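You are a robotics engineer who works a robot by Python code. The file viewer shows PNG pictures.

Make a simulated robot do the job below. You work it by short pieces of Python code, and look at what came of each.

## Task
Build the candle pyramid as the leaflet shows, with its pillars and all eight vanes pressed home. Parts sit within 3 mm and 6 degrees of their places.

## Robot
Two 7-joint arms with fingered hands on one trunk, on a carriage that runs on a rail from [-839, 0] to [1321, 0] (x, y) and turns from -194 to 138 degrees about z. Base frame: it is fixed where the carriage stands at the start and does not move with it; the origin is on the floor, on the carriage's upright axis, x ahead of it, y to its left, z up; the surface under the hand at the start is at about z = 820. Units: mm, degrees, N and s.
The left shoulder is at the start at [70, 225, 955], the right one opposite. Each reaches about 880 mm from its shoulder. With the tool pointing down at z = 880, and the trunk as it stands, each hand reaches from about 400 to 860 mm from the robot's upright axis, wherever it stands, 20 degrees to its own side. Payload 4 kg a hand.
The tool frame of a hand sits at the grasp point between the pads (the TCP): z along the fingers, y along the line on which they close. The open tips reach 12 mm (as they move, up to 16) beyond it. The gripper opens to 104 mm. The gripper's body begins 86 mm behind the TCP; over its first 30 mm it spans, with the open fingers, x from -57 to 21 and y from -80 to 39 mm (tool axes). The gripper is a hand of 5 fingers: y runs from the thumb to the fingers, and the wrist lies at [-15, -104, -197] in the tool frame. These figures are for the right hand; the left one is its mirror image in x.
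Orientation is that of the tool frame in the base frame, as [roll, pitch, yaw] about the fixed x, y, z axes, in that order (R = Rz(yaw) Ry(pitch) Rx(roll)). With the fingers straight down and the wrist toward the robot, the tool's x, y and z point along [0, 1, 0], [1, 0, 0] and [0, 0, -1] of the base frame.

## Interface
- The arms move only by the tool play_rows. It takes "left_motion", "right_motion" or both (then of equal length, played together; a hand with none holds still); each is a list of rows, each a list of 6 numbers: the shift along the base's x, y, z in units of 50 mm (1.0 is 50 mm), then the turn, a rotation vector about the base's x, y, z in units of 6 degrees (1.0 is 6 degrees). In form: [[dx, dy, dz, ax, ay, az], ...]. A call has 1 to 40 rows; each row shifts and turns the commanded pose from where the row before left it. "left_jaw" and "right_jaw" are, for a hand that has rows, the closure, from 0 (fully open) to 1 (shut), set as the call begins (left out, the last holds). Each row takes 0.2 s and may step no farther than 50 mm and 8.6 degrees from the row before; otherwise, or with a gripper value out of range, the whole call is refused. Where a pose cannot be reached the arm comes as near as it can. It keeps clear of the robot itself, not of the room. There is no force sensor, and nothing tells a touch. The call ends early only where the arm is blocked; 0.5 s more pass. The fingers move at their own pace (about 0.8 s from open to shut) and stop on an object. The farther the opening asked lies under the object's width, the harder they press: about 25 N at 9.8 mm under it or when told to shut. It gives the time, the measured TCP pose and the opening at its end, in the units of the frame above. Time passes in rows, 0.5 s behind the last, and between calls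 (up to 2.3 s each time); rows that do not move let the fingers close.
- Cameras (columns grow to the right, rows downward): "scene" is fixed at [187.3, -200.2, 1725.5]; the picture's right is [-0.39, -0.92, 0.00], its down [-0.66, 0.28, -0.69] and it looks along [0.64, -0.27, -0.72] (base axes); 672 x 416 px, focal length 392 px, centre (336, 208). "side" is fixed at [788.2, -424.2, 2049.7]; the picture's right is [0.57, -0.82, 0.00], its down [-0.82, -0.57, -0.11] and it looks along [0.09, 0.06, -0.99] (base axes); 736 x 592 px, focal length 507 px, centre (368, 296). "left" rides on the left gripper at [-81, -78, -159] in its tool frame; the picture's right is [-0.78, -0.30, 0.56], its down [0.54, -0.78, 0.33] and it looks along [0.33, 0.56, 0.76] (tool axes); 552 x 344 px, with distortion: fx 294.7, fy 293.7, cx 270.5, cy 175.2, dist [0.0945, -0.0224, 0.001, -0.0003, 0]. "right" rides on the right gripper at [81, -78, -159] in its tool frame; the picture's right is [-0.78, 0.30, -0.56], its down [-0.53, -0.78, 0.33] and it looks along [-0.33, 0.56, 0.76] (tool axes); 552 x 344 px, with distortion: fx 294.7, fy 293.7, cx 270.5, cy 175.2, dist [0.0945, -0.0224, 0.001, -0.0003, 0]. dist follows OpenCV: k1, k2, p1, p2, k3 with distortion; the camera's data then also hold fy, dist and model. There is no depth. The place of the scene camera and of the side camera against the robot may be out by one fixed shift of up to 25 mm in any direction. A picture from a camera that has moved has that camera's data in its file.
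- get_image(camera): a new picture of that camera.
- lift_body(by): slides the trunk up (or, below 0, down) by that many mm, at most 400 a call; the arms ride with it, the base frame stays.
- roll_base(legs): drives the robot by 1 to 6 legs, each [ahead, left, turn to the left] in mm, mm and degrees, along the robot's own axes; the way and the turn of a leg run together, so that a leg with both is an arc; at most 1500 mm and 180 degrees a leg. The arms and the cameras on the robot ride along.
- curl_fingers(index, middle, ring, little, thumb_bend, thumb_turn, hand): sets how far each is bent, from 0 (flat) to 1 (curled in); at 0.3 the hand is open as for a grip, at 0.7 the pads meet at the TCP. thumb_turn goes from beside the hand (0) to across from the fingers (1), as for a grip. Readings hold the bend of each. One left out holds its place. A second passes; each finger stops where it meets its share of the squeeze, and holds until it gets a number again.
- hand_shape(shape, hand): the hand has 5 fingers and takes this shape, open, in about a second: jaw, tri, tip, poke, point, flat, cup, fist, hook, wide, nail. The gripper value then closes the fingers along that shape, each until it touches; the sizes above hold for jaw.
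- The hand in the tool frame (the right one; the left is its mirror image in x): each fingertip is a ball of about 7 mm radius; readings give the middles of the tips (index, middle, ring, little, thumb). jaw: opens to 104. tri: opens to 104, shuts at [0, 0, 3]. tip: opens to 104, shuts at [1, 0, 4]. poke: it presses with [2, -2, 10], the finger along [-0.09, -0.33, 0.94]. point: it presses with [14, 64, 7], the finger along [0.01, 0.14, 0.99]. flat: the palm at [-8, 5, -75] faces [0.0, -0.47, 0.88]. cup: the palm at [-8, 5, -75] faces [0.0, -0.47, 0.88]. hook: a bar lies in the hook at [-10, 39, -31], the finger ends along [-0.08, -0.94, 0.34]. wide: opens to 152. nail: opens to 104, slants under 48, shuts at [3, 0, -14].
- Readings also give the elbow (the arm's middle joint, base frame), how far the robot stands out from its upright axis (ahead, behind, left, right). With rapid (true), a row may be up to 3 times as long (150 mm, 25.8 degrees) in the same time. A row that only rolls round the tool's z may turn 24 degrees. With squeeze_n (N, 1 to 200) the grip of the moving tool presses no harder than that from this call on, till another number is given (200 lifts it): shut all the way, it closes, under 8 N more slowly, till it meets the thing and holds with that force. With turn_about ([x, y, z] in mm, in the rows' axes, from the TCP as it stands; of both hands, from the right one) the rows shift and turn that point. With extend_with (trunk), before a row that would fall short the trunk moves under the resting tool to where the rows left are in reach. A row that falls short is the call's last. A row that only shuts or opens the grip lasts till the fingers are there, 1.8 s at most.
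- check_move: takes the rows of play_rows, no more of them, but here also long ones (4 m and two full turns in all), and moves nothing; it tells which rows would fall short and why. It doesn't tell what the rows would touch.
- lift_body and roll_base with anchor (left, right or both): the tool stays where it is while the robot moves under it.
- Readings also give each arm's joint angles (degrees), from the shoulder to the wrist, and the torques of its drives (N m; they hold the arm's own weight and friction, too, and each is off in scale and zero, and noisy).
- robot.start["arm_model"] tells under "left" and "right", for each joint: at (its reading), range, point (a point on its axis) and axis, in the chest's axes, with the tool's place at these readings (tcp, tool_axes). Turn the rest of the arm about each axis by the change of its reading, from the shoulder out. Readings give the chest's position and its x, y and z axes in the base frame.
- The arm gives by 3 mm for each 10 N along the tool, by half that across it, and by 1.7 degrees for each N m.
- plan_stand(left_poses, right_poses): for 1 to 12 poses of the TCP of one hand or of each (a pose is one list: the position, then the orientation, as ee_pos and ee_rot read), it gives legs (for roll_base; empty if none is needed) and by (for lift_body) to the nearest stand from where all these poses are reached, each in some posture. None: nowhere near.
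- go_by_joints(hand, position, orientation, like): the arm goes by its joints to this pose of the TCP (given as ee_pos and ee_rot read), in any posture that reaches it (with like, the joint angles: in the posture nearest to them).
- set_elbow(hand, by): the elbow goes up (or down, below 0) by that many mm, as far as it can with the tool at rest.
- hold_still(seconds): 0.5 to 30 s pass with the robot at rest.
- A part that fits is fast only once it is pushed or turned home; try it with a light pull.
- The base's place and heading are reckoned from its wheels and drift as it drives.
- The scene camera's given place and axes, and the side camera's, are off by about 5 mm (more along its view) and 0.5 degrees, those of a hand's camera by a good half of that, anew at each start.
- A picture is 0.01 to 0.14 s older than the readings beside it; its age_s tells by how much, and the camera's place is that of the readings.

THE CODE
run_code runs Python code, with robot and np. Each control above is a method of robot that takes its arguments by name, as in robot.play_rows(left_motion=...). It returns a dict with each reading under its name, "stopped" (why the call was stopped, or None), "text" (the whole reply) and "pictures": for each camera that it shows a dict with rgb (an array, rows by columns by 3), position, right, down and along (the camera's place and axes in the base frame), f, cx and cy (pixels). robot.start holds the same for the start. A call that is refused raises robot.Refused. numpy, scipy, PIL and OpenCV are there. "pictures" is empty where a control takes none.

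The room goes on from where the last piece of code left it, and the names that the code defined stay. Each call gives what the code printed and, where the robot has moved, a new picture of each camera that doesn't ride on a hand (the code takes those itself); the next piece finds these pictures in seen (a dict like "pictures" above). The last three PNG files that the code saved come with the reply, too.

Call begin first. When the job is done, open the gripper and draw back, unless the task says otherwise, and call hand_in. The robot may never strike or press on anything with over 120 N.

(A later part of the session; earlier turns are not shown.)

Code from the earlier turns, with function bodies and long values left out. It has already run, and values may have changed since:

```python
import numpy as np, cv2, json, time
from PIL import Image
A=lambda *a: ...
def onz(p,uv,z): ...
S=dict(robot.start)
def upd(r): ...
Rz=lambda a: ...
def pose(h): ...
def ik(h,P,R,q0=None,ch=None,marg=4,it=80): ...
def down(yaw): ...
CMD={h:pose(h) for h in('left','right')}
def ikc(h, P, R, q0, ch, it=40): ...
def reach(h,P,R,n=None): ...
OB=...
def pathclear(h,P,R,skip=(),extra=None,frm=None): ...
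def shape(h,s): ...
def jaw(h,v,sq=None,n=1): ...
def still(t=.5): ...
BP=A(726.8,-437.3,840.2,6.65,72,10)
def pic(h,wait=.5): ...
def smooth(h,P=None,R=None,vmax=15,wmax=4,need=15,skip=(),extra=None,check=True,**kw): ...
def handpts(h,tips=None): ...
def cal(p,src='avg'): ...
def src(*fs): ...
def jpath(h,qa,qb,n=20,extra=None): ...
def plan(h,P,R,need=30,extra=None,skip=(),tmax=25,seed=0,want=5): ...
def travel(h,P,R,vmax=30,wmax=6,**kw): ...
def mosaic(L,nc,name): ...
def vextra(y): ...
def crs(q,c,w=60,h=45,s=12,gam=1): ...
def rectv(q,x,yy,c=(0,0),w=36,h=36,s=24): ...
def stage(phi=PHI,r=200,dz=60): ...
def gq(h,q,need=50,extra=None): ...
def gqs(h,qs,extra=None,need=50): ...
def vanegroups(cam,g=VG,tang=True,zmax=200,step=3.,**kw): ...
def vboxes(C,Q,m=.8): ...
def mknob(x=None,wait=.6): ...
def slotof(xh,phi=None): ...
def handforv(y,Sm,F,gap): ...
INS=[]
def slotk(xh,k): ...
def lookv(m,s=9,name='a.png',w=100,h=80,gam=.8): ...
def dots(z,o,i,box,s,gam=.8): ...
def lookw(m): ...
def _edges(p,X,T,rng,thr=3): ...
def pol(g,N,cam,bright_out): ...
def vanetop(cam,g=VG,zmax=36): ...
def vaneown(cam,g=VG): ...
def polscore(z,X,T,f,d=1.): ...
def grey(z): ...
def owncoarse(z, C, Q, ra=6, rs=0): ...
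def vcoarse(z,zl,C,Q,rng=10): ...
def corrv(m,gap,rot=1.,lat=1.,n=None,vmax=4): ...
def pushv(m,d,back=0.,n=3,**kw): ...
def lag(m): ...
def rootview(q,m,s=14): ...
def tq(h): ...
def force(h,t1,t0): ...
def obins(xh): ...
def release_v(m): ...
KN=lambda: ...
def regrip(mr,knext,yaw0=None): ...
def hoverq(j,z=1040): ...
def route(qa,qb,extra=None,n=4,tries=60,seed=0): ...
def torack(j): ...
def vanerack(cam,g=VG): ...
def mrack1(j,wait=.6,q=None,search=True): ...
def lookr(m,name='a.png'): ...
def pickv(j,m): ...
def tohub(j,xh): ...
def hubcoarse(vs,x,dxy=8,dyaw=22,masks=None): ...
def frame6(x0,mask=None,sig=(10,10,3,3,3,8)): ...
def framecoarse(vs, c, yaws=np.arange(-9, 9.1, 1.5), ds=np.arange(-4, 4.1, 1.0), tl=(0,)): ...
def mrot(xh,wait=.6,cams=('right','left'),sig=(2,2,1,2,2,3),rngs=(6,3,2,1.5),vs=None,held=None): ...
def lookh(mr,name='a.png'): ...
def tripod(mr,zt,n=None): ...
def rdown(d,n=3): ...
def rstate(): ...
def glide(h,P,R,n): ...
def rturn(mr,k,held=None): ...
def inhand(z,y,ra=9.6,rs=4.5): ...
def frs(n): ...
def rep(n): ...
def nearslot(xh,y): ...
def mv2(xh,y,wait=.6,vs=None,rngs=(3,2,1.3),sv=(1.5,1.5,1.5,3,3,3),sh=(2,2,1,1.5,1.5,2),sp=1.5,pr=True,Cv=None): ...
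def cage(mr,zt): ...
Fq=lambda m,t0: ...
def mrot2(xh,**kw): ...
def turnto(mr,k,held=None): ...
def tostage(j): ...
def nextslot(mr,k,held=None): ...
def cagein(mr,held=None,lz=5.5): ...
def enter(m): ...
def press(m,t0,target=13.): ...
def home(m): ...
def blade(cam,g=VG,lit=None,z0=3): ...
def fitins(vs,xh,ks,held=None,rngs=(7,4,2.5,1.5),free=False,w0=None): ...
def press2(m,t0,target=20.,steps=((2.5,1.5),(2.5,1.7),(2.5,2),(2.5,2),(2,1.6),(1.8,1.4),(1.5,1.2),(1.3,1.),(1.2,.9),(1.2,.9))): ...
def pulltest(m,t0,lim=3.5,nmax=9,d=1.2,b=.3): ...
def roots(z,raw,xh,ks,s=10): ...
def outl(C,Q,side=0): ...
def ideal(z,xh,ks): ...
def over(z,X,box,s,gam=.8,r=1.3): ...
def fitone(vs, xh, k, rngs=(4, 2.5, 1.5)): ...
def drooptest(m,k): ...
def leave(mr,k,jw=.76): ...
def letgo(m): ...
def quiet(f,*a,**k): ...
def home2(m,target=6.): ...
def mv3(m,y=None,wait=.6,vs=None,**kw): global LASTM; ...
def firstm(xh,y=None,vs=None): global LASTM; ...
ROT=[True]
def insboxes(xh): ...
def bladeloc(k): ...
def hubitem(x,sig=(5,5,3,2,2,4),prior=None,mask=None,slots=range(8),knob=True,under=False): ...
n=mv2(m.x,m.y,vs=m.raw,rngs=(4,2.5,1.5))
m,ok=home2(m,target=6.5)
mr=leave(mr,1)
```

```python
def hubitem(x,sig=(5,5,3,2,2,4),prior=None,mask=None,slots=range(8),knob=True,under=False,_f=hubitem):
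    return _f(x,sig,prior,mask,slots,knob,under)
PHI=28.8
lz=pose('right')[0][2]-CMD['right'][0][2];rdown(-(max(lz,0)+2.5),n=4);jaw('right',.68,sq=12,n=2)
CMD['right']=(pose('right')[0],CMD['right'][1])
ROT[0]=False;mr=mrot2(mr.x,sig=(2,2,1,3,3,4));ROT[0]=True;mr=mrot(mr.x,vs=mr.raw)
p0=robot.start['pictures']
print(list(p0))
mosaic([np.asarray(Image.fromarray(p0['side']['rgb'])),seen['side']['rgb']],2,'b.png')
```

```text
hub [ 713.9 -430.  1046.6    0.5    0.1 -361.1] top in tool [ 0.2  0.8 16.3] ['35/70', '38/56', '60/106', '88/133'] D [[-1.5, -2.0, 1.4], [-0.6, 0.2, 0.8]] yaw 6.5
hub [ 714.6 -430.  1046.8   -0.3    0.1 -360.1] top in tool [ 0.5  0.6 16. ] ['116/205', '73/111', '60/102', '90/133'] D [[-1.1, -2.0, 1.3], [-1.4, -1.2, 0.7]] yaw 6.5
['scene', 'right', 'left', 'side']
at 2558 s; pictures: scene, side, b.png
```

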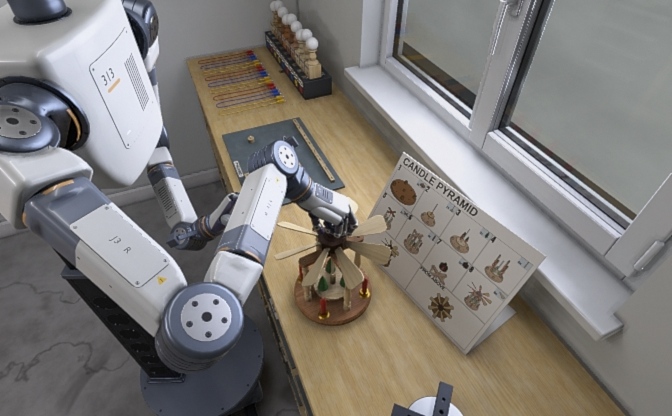

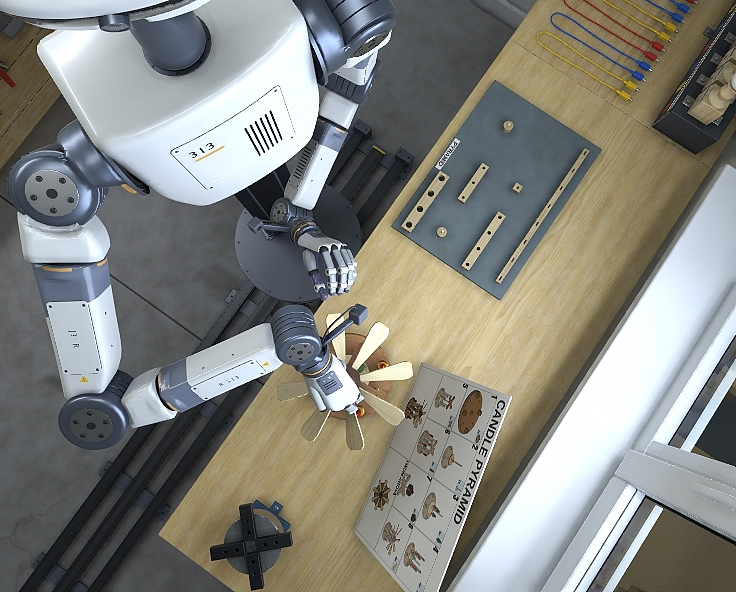

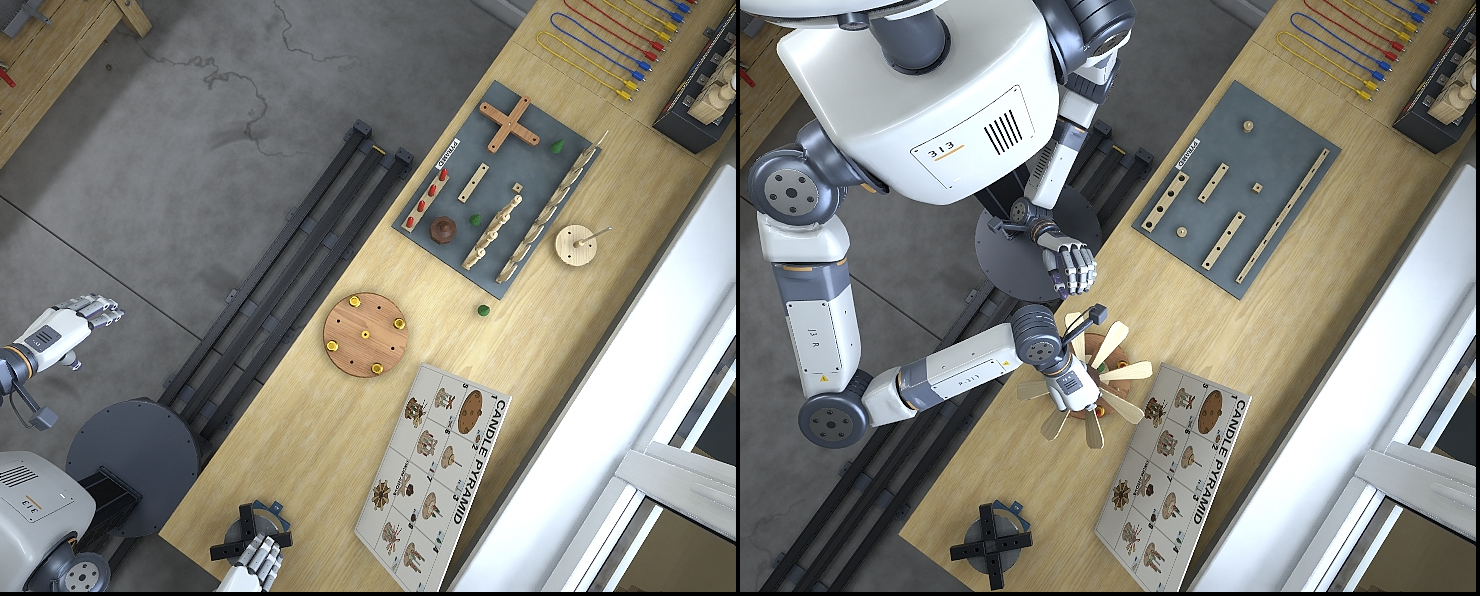

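```python
p0_,R0=CMD['right'];glide('right',p0_,Rz(14)@R0,4);mr=mrot(mr.x)
tripod(mr,13);rdown(4.5,n=4);mr=mrot(mr.x)
a=(PHI-(mr.x[5]+45)+180)%360-180;p0_,R0=CMD['right'];c=A(BP[0],BP[1],0)-mr.T[0]*A(1,1,0);glide('right',p0_+c*.7,Rz(a)@R0,7)
x=mr.x.copy();x[5]+=a;ROT[0]=False;mr=mrot2(x,sig=(2,2,1,3,3,4));ROT[0]=True;mr=mrot(mr.x,vs=mr.raw)
rdown(-8,n=6);mr=mrot(mr.x);obins(mr.x);lookh(mr)
z0=cal(robot.start['pictures']['side']) if False else robot.start['pictures']['side']
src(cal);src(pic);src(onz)
```

```text
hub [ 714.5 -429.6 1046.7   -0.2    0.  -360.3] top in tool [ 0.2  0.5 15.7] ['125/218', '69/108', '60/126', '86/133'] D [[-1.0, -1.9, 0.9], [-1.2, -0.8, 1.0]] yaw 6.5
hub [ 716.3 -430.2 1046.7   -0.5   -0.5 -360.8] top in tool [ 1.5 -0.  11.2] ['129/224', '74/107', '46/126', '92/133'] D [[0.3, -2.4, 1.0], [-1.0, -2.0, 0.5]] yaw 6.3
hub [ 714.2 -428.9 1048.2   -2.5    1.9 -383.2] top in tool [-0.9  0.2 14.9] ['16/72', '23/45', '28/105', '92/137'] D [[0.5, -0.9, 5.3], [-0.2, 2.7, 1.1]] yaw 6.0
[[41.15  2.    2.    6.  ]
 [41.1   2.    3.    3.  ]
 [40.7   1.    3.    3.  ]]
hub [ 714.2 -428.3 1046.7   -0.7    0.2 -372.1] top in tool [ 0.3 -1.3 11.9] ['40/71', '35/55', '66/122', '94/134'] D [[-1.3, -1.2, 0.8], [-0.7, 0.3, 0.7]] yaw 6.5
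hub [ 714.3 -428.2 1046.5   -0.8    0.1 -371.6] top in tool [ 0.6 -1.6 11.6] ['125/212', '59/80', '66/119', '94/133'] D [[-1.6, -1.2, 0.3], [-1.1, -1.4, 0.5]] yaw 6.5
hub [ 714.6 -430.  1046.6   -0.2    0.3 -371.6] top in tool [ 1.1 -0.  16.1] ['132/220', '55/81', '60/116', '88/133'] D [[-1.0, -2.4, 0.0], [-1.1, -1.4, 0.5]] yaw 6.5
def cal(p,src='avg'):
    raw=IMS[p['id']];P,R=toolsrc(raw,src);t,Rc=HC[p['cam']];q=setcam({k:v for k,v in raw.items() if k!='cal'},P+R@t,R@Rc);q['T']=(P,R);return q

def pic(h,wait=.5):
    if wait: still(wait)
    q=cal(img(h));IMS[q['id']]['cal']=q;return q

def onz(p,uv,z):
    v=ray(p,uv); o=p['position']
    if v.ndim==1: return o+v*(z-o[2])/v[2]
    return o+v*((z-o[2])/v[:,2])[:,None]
at 2567 s; pictures: scene, side, a.png
```

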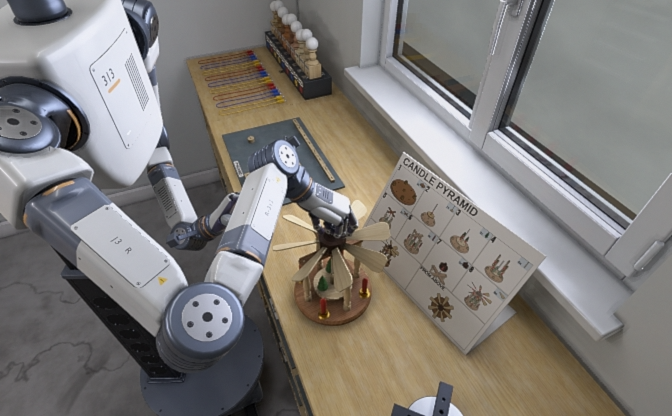

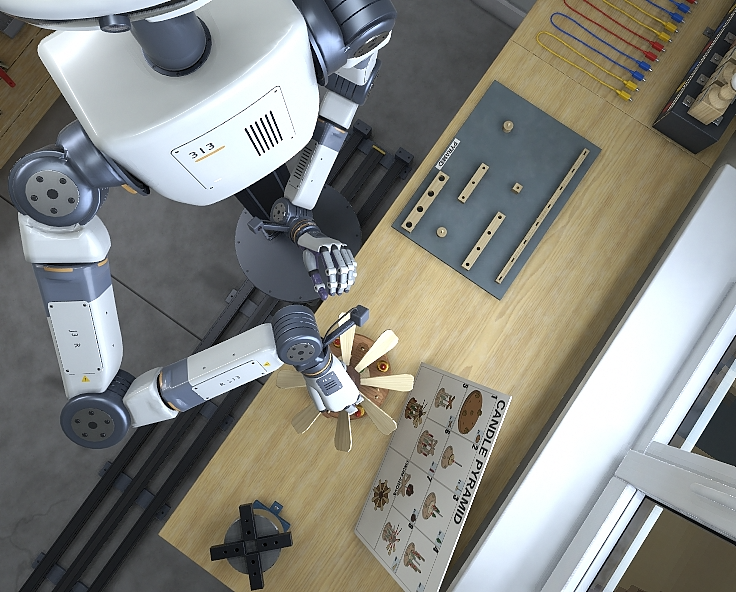

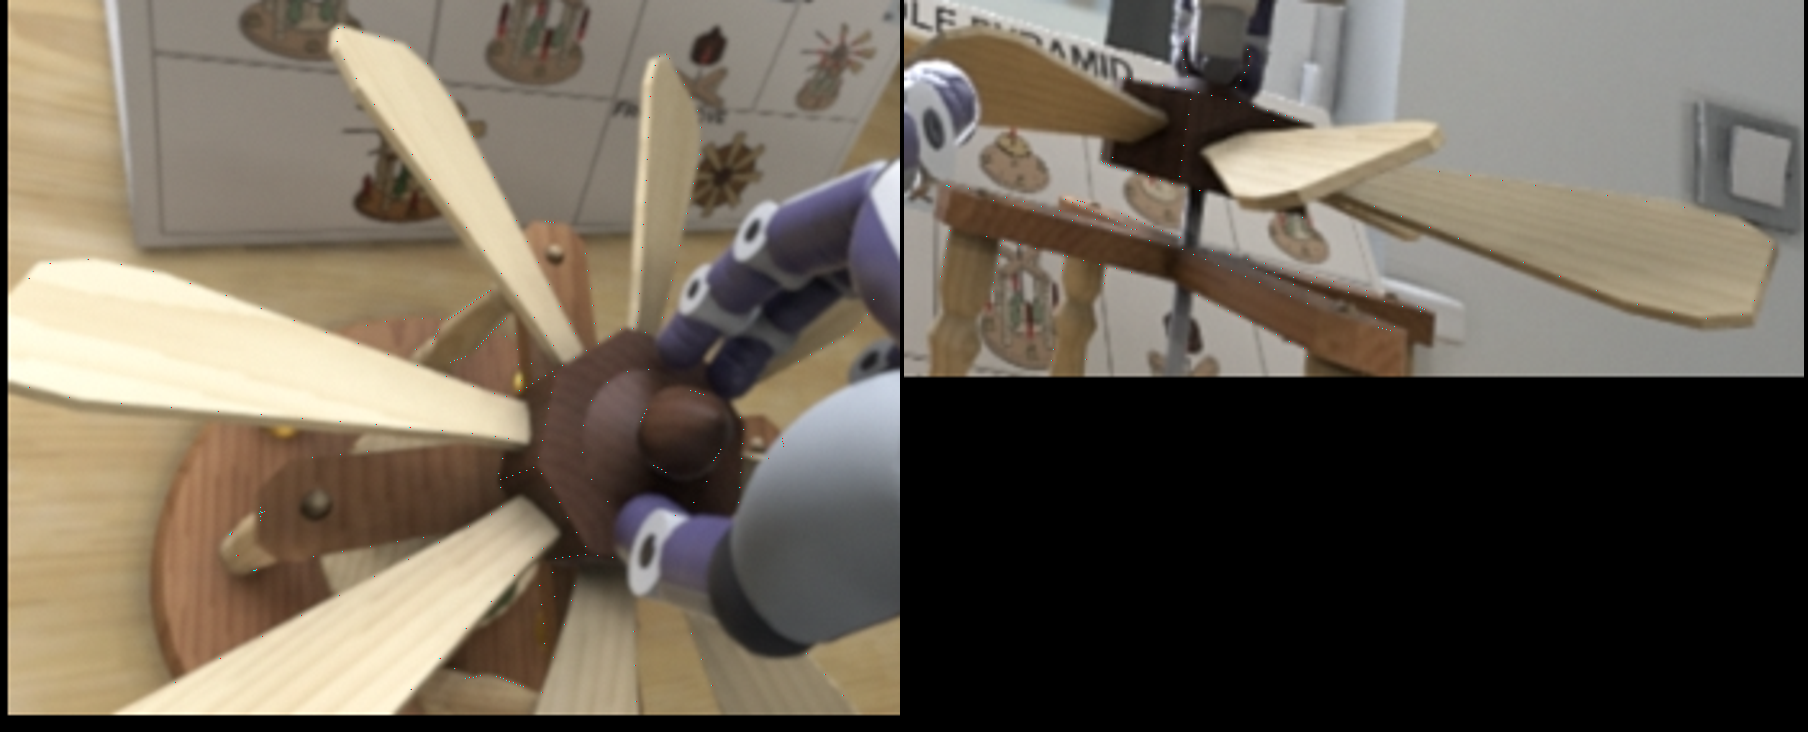

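```python
tripod(mr,13);rdown(5.5,n=4);mr=mrot(mr.x)
a=(PHI-(mr.x[5]+45)+180)%360-180;p0_,R0=CMD['right'];glide('right',p0_,Rz(a)@R0,4)
x=mr.x.copy();x[5]+=a;mr=mrot(x);rdown(-9,n=6);mr=mrot(mr.x);obins(mr.x)
CMD['right']=(pose('right')[0],CMD['right'][1])
smooth('right',CMD['right'][0]+A(0,0,45),vmax=8,check=False)
smooth('right',CMD['right'][0]+A(0,0,60),vmax=15,check=False)
mr=mrot(mr.x);obins(mr.x)
mosaic([over(mr.vs[0],ideal(mr.vs[0],mr.x,INS),(40,100,400,344),4,r=1.2),over(mr.vs[1],ideal(mr.vs[1],mr.x,[0,1,2,3]),(200,180,552,344),4,r=1.2)],1,'a.png')
```

```text
hub [ 714.9 -429.8 1046.6    0.1    0.8 -372.3] top in tool [ 1.4 -1.4 11.5] ['127/217', '58/85', '75/120', '86/133'] D [[-1.5, -2.6, -0.1], [-0.9, -1.6, 0.5]] yaw 6.6
hub [ 715.5 -429.1 1046.6   -1.     1.2 -374.9] top in tool [ 1.5 -1.9 11.6] ['119/216', '55/80', '72/120', '92/133'] D [[-1.5, -1.5, 1.0], [-1.2, -0.8, 0.1]] yaw 6.5
hub [ 714.2 -429.4 1046.6   -0.4    0.2 -374.6] top in tool [ 1.3 -0.7 16.9] ['130/224', '54/83', '75/120', '92/133'] D [[-0.7, -1.7, -0.3], [-1.2, -1.1, -0.3]] yaw 6.5
hub [ 713.8 -429.7 1046.8   -0.6    0.5 -374.4] top in tool [  1.   -0.5 120.8] ['134/291', '60/87', '74/117', '103/134'] D [[-2.2, -2.1, -0.1], [-1.4, -1.2, -0.2]] yaw 6.4
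at 2579 s; pictures: scene, side, a.png
```

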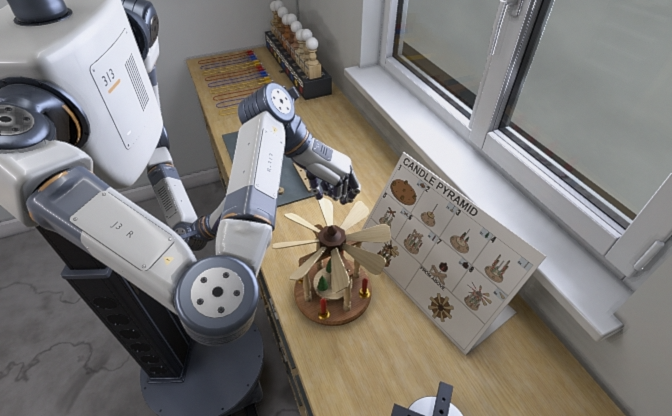

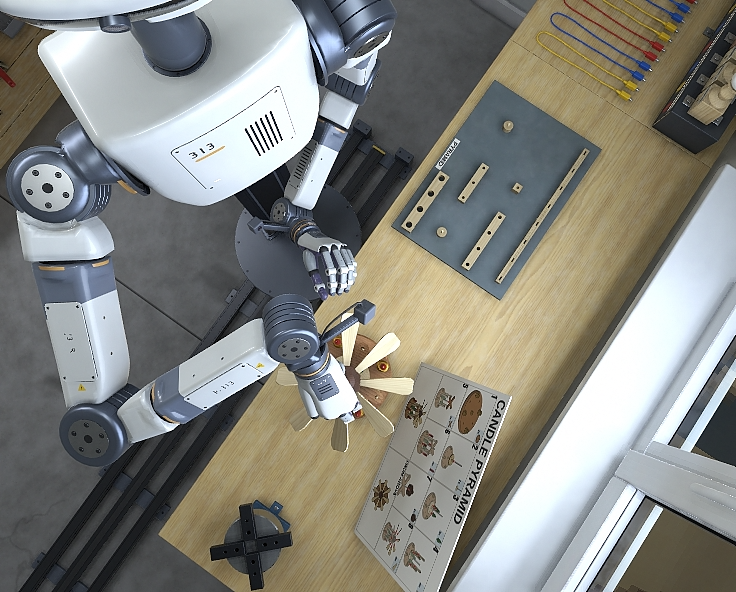

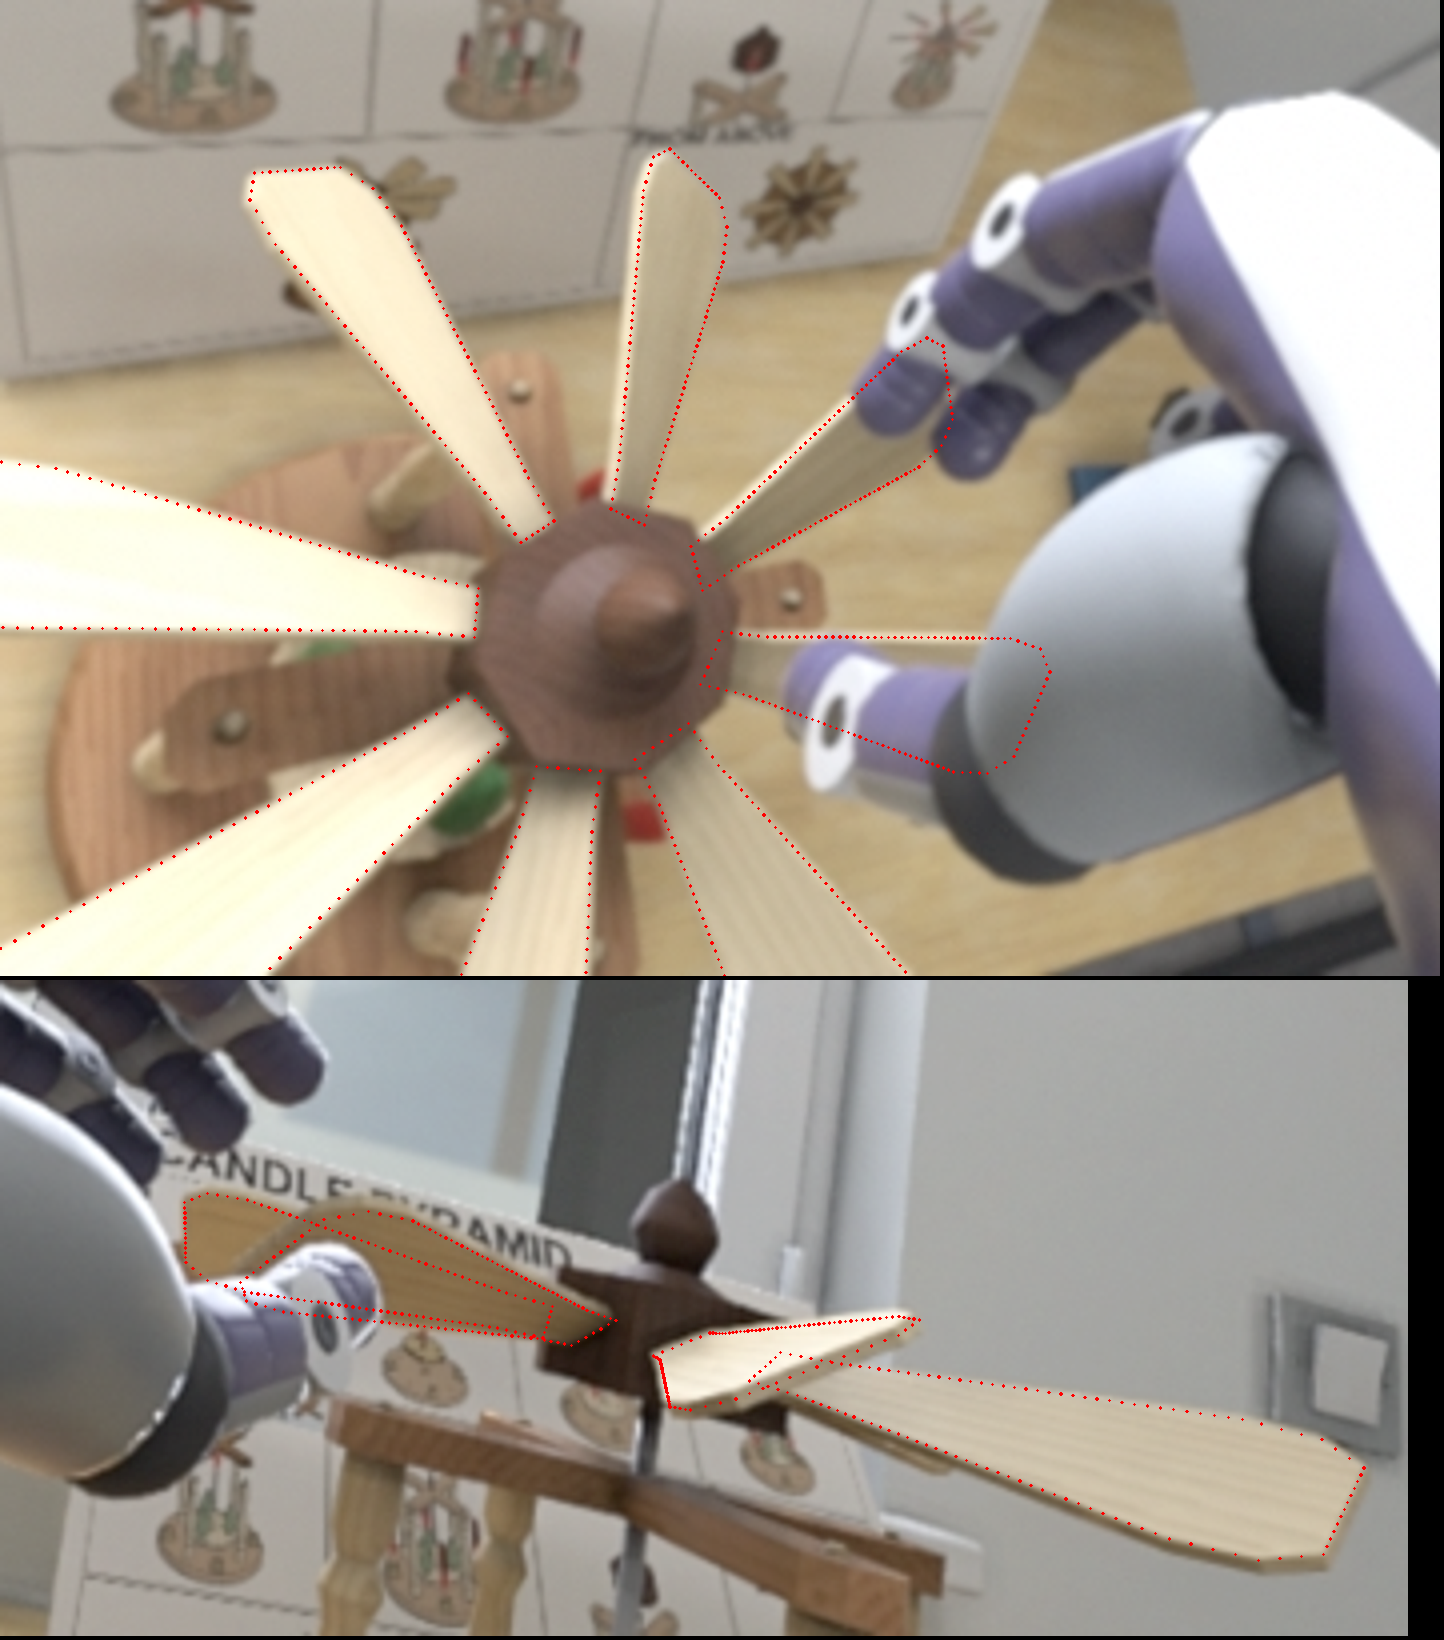

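```python
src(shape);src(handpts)
shape('right','point');print(A(S['right_fingertips']),[ (k,S[k]) for k in S if k.startswith('right') and 'bend' in k or 'curl' in k])
print([k for k in S])
q=[pic('left',.5),pic('right',0)]
mosaic([np.asarray(Image.fromarray(r['rgb']).resize((1104,688),Image.BICUBIC)) for r in q],1,'a.png')
```

```text
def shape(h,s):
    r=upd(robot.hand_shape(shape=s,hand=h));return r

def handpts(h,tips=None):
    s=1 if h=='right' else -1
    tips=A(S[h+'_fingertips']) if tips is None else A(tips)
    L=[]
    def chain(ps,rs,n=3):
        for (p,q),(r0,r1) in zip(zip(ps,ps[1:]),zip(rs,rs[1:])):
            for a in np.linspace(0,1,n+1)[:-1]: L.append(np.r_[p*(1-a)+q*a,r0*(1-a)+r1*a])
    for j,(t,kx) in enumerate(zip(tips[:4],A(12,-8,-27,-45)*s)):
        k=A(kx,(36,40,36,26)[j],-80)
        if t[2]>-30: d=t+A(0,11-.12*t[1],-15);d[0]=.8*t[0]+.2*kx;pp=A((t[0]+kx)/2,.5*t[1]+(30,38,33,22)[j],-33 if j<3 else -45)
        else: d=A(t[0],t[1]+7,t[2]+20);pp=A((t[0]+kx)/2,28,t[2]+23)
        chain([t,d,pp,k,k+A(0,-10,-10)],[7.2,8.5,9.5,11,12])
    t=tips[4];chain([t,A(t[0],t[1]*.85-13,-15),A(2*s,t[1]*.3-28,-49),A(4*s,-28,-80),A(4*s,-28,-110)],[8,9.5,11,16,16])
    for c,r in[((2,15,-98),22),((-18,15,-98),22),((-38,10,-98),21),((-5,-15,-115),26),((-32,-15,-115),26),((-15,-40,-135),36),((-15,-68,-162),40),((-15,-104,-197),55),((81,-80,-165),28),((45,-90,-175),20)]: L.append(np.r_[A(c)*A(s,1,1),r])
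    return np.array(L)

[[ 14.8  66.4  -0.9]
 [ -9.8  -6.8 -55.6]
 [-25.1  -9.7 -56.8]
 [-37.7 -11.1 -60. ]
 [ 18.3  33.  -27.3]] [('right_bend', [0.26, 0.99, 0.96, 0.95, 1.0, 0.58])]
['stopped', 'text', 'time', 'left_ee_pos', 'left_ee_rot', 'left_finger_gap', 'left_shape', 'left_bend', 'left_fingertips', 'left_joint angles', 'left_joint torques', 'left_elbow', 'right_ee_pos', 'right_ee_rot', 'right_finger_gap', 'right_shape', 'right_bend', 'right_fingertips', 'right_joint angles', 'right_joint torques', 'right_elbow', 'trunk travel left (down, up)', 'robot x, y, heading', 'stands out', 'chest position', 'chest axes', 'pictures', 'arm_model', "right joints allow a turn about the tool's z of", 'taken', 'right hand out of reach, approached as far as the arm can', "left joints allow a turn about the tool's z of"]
at 2581 s; pictures: scene, side, a.png
```

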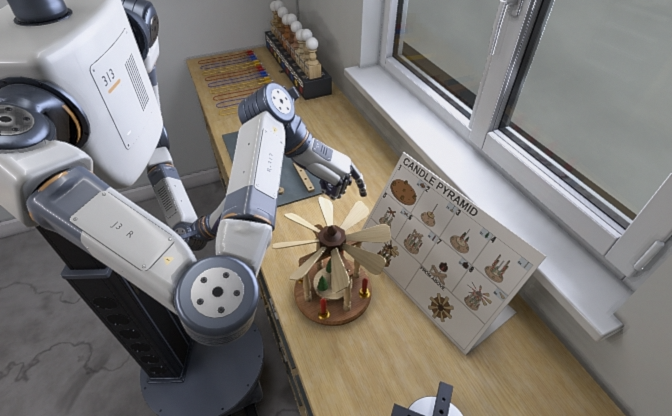

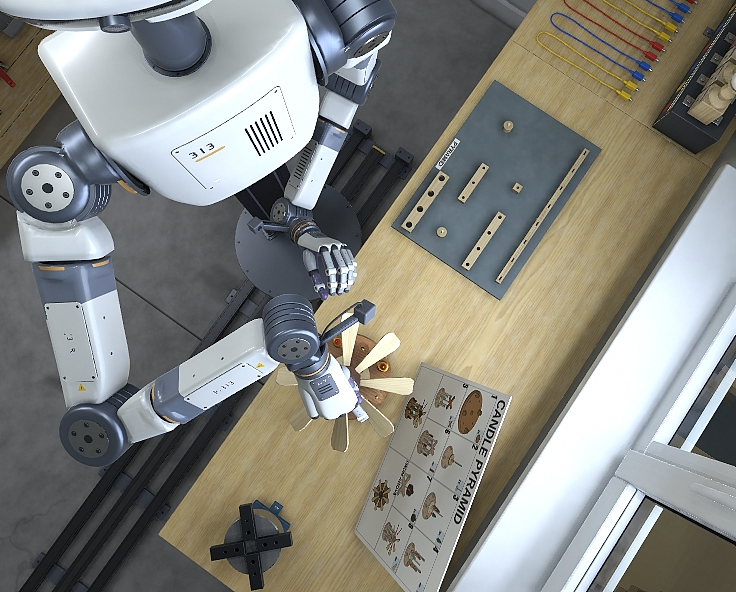

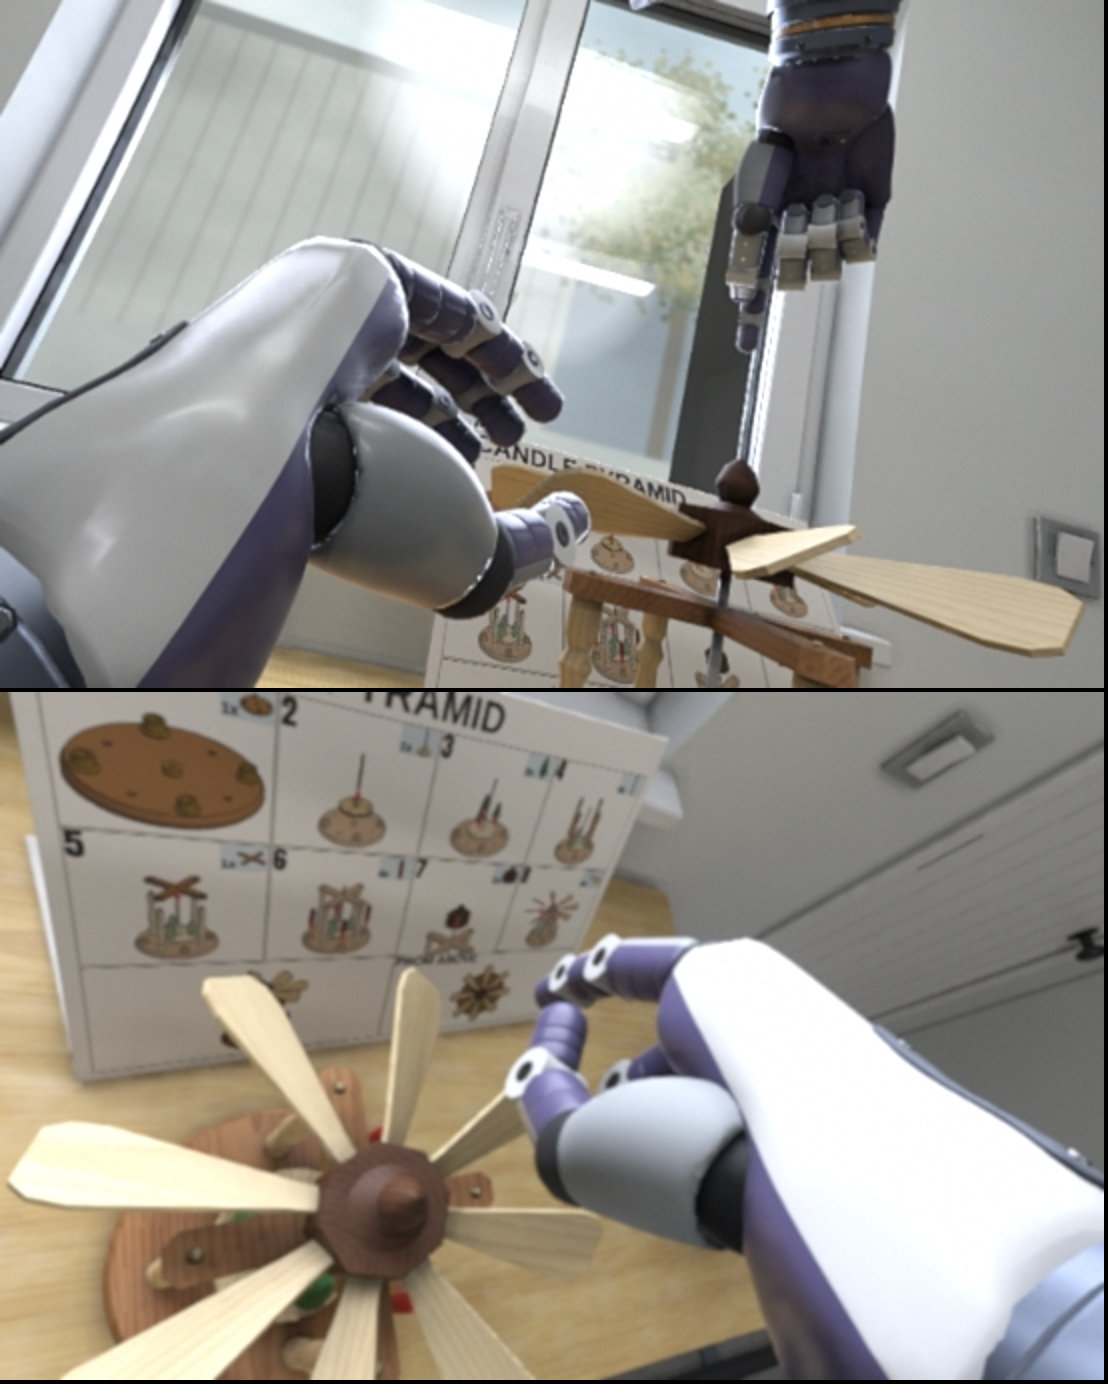

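```python
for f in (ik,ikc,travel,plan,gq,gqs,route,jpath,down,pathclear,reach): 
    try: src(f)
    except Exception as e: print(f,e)
print(S['trunk travel left (down, up)'],S['chest position'],S['robot x, y, heading'])
print([j['range'] for j in robot.start['arm_model']['right']['joints']] if 'joints' in robot.start['arm_model']['right'] else robot.start['arm_model']['right'])
upd(robot.curl_fingers(index=0.,hand='right'));print(A(S['right_fingertips']),S['right_bend'])
q=[pic('left',.5),pic('right',0)]
mosaic([np.asarray(Image.fromarray(r['rgb']).resize((1104,688),Image.BICUBIC)) for r in q],1,'a.png')
print(list(OB))
```

```text
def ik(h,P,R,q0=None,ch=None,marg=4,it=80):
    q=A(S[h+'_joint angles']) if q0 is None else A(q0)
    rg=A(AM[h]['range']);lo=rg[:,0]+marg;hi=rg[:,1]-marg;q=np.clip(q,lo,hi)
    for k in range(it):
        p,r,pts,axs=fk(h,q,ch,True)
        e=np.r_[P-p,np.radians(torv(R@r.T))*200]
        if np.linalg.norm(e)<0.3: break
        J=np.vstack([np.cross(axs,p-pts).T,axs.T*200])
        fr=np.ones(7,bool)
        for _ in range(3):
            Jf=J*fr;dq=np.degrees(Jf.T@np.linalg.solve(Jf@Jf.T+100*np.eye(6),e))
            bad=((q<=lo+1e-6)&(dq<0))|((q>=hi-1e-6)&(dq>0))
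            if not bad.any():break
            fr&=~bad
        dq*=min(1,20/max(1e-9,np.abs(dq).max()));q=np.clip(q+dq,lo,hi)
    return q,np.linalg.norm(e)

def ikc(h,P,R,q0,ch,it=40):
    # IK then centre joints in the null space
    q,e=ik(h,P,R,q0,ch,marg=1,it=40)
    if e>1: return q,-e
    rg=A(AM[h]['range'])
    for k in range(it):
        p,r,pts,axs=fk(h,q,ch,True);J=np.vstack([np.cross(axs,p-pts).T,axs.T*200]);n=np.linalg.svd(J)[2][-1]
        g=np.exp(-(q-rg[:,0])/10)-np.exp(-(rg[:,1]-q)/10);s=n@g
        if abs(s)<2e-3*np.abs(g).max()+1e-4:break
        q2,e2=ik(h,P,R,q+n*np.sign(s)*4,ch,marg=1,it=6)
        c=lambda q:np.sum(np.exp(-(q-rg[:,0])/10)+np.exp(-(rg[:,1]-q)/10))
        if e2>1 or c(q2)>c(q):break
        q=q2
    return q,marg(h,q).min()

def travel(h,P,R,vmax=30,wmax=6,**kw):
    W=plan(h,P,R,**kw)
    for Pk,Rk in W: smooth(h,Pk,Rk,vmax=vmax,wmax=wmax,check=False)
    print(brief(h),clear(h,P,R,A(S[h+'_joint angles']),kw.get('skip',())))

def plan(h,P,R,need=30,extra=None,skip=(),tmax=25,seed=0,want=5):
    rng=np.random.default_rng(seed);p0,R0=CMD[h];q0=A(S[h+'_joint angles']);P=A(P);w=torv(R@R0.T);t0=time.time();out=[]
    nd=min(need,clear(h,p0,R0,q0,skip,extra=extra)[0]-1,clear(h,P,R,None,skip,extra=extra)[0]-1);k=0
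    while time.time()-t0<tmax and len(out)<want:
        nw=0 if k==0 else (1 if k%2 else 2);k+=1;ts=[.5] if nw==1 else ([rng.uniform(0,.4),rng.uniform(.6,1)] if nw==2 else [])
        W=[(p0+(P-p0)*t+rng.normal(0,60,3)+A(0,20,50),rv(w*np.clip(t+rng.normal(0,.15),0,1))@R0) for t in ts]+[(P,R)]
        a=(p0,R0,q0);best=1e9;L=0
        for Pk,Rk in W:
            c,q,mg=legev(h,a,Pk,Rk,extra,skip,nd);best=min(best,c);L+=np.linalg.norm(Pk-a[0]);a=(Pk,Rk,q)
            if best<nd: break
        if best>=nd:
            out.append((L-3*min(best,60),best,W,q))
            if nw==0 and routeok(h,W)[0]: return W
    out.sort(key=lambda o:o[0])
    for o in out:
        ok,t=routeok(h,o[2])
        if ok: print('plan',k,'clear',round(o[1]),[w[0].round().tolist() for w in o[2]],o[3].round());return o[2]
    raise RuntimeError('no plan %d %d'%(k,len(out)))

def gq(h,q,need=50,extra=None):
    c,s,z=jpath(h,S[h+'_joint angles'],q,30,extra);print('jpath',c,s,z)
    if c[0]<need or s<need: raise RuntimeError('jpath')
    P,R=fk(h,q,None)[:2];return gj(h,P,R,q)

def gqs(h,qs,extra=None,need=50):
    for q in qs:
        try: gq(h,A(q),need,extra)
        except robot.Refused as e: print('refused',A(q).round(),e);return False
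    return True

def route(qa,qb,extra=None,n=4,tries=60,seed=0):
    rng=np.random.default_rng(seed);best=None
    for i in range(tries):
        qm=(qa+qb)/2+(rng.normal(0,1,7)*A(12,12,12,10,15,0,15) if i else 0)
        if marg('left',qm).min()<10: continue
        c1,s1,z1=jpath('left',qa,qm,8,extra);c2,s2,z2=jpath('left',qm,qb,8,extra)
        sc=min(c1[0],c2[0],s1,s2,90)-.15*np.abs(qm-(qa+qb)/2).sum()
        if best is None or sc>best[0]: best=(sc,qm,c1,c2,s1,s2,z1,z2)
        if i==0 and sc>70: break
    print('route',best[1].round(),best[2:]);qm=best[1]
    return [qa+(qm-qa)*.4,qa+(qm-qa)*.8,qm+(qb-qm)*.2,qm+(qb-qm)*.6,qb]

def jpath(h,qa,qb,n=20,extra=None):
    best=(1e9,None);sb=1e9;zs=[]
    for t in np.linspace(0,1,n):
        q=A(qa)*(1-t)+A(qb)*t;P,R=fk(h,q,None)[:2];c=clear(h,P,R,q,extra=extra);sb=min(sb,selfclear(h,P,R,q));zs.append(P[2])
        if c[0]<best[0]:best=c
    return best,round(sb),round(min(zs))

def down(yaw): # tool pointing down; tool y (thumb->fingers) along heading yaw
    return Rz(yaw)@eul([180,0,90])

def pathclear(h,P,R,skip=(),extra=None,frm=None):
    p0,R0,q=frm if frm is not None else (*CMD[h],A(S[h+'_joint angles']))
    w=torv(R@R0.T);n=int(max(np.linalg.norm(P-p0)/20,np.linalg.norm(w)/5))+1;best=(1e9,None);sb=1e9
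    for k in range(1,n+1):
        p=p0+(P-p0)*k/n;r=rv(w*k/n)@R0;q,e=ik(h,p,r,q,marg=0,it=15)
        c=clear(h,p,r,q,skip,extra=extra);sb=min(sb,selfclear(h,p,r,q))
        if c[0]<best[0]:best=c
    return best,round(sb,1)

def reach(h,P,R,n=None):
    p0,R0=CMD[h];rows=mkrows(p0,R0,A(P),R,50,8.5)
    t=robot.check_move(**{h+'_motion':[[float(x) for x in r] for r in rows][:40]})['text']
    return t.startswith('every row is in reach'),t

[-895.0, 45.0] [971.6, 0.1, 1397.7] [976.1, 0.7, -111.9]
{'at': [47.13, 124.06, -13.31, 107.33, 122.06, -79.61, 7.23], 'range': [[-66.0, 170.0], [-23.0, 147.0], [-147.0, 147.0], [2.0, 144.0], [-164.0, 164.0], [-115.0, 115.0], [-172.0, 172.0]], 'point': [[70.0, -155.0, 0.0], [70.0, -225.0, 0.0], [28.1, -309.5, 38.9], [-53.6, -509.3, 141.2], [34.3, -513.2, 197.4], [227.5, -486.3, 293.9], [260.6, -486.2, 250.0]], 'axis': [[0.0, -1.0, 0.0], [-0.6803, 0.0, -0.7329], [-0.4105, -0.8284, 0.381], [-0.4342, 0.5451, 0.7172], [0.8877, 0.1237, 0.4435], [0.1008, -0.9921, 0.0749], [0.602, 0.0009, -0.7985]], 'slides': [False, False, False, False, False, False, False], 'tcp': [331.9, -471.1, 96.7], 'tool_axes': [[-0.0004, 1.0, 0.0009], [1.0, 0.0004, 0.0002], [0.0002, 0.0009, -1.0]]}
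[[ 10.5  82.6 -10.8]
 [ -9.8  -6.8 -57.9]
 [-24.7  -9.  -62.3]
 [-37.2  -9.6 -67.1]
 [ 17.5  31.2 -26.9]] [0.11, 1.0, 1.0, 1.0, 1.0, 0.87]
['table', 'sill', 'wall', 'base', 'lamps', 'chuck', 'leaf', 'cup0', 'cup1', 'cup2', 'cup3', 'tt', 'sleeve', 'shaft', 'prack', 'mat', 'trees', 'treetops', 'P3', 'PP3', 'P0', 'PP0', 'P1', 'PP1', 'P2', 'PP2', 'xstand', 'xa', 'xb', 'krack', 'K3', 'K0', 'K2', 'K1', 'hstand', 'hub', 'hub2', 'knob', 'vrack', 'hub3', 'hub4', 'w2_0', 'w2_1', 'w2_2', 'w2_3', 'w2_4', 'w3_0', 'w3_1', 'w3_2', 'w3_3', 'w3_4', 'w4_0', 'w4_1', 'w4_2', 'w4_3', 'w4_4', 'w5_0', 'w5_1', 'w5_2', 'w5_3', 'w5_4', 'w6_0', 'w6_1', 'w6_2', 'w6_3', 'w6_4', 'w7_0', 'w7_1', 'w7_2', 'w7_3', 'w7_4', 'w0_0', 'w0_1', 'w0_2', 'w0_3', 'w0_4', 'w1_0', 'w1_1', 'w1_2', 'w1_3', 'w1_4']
at 2583 s; pictures: scene, side, a.png
```

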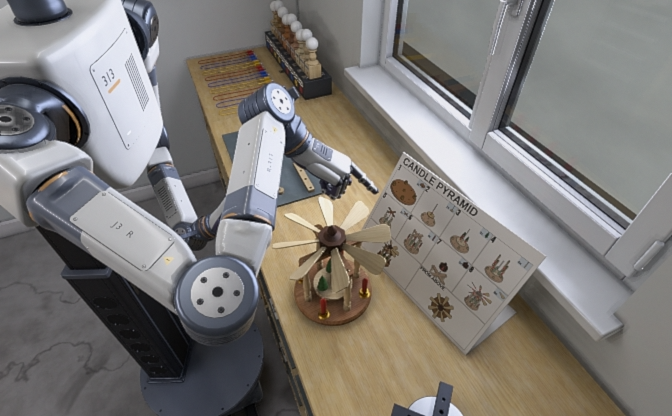

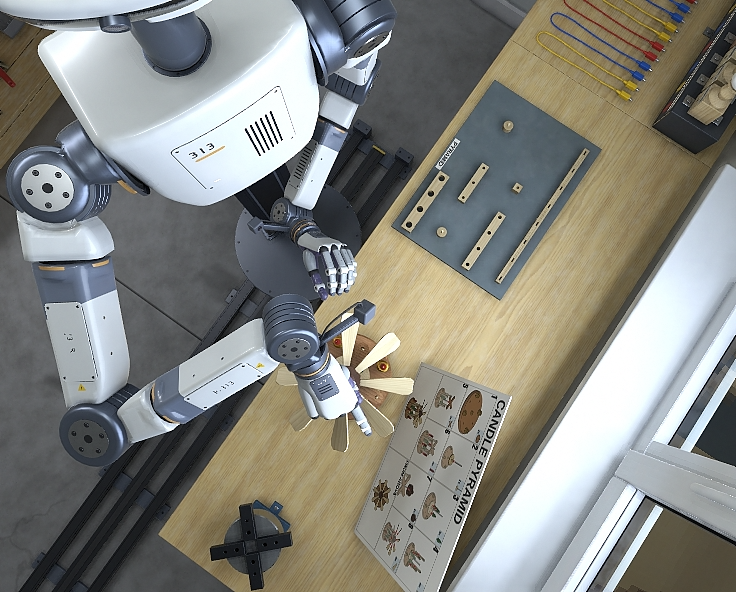

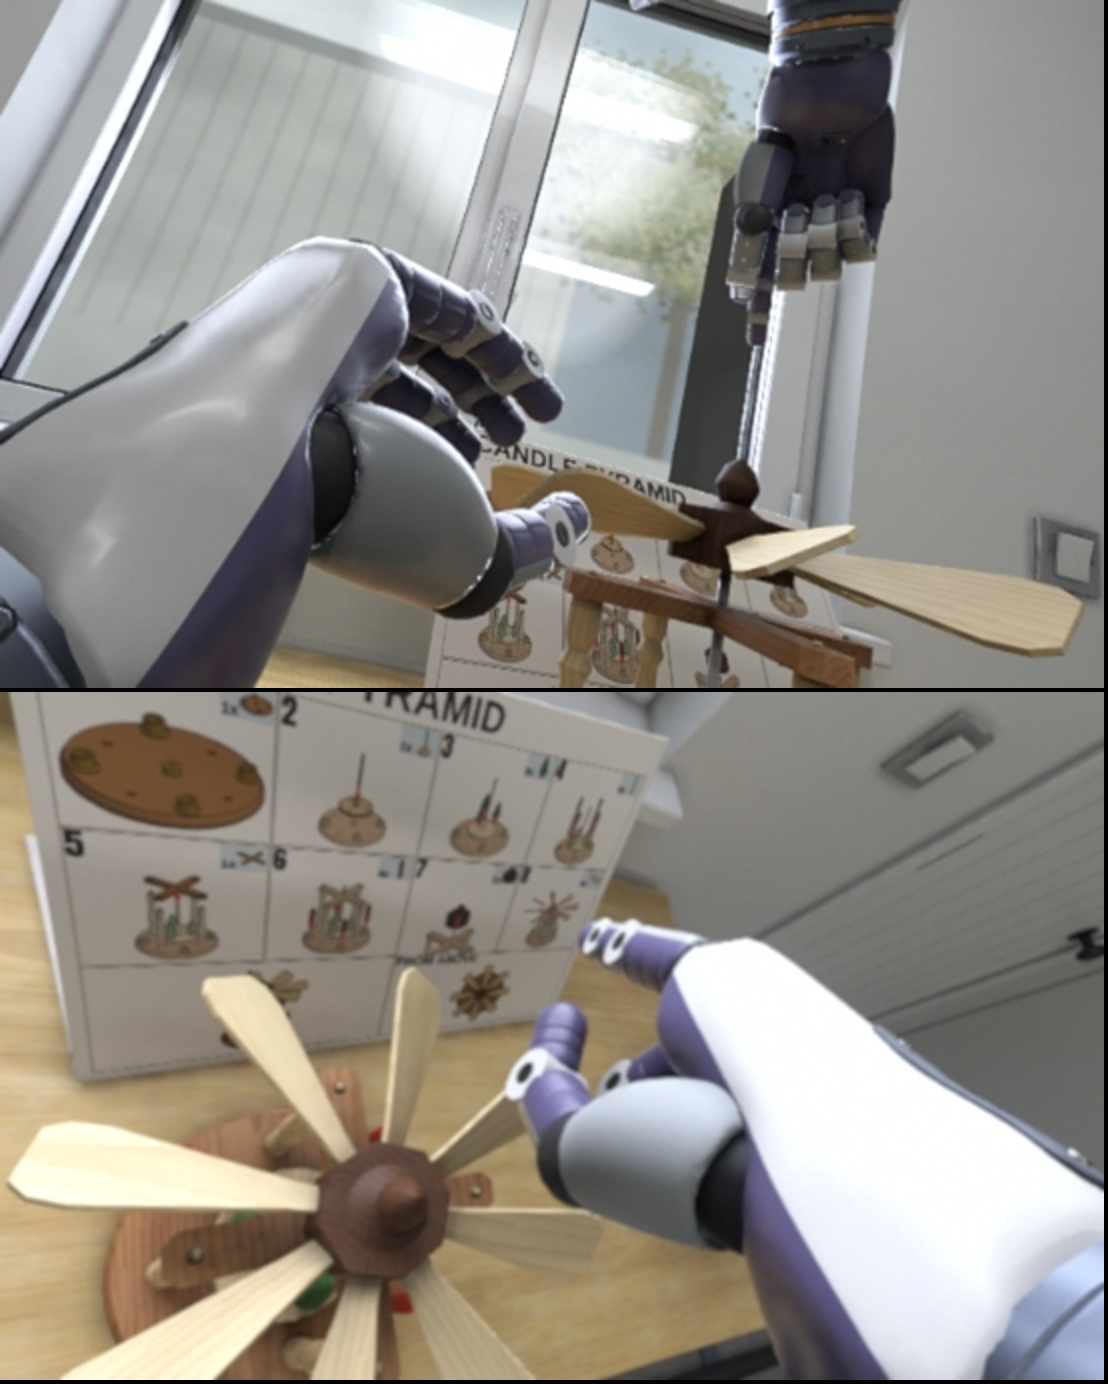

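```python
r=upd(robot.curl_fingers(index=0.,thumb_bend=.75,hand='right'));print(A(S['right_fingertips']),S['right_bend']);print(r['text'][:600])
still(1);print(A(S['right_fingertips']),S['right_bend'])
q=[pic('left',.5),pic('right',0)]
mosaic([np.asarray(Image.fromarray(r['rgb']).resize((1104,688),Image.BICUBIC)) for r in q],1,'a.png')
```

```text
[[ 11.5  95.9 -24.3]
 [ -9.8  -6.8 -57.9]
 [-24.7  -9.  -62.3]
 [-37.2  -9.6 -67.1]
 [ 17.6   6.8  -7.7]] [0.01, 1.0, 1.0, 1.0, 0.78, 0.87]
time: 2583.7
left_ee_pos: [840.0, -300.4, 1038.9]
left_ee_rot: [89.1, 36.6, -43.2]
left_finger_gap: 25.3
left_shape: jaw
left_bend: [0.61, 0.61, 0.6, 0.6, 0.6, 1.0]
left_fingertips: [[-6.0, 18.7, 4.4], [11.1, 18.6, 4.3], [27.7, 19.6, 1.4], [43.1, 21.8, -12.4], [0.1, -20.4, 3.0]]
left_joint angles: [-16.1, 10.5, -57.6, 87.3, 44.3, 79.2, -16.3]
left_joint torques: [0.26, -2.5, -1.09, 4.13, -1.17, 0.42, -0.07]
left_elbow: [1230.0, -87.2, 1069.8]
right_ee_pos: [714.8, -426.4, 1168.1]
right_ee_rot: [179.9, 0.0, -30.2]
right_finger_gap: 75.9
right_shape: fingers
right_bend: [0.01, 1.0, 1.0, 1.0, 0.7
[[ 11.8  96.1 -25.6]
 [ -9.8  -6.8 -57.9]
 [-24.7  -9.  -62.3]
 [-37.2  -9.6 -67.1]
 [ 18.2   5.   -6.7]] [0.01, 1.0, 1.0, 1.0, 0.79, 0.87]
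at 2585 s; pictures: scene, side, a.png
```

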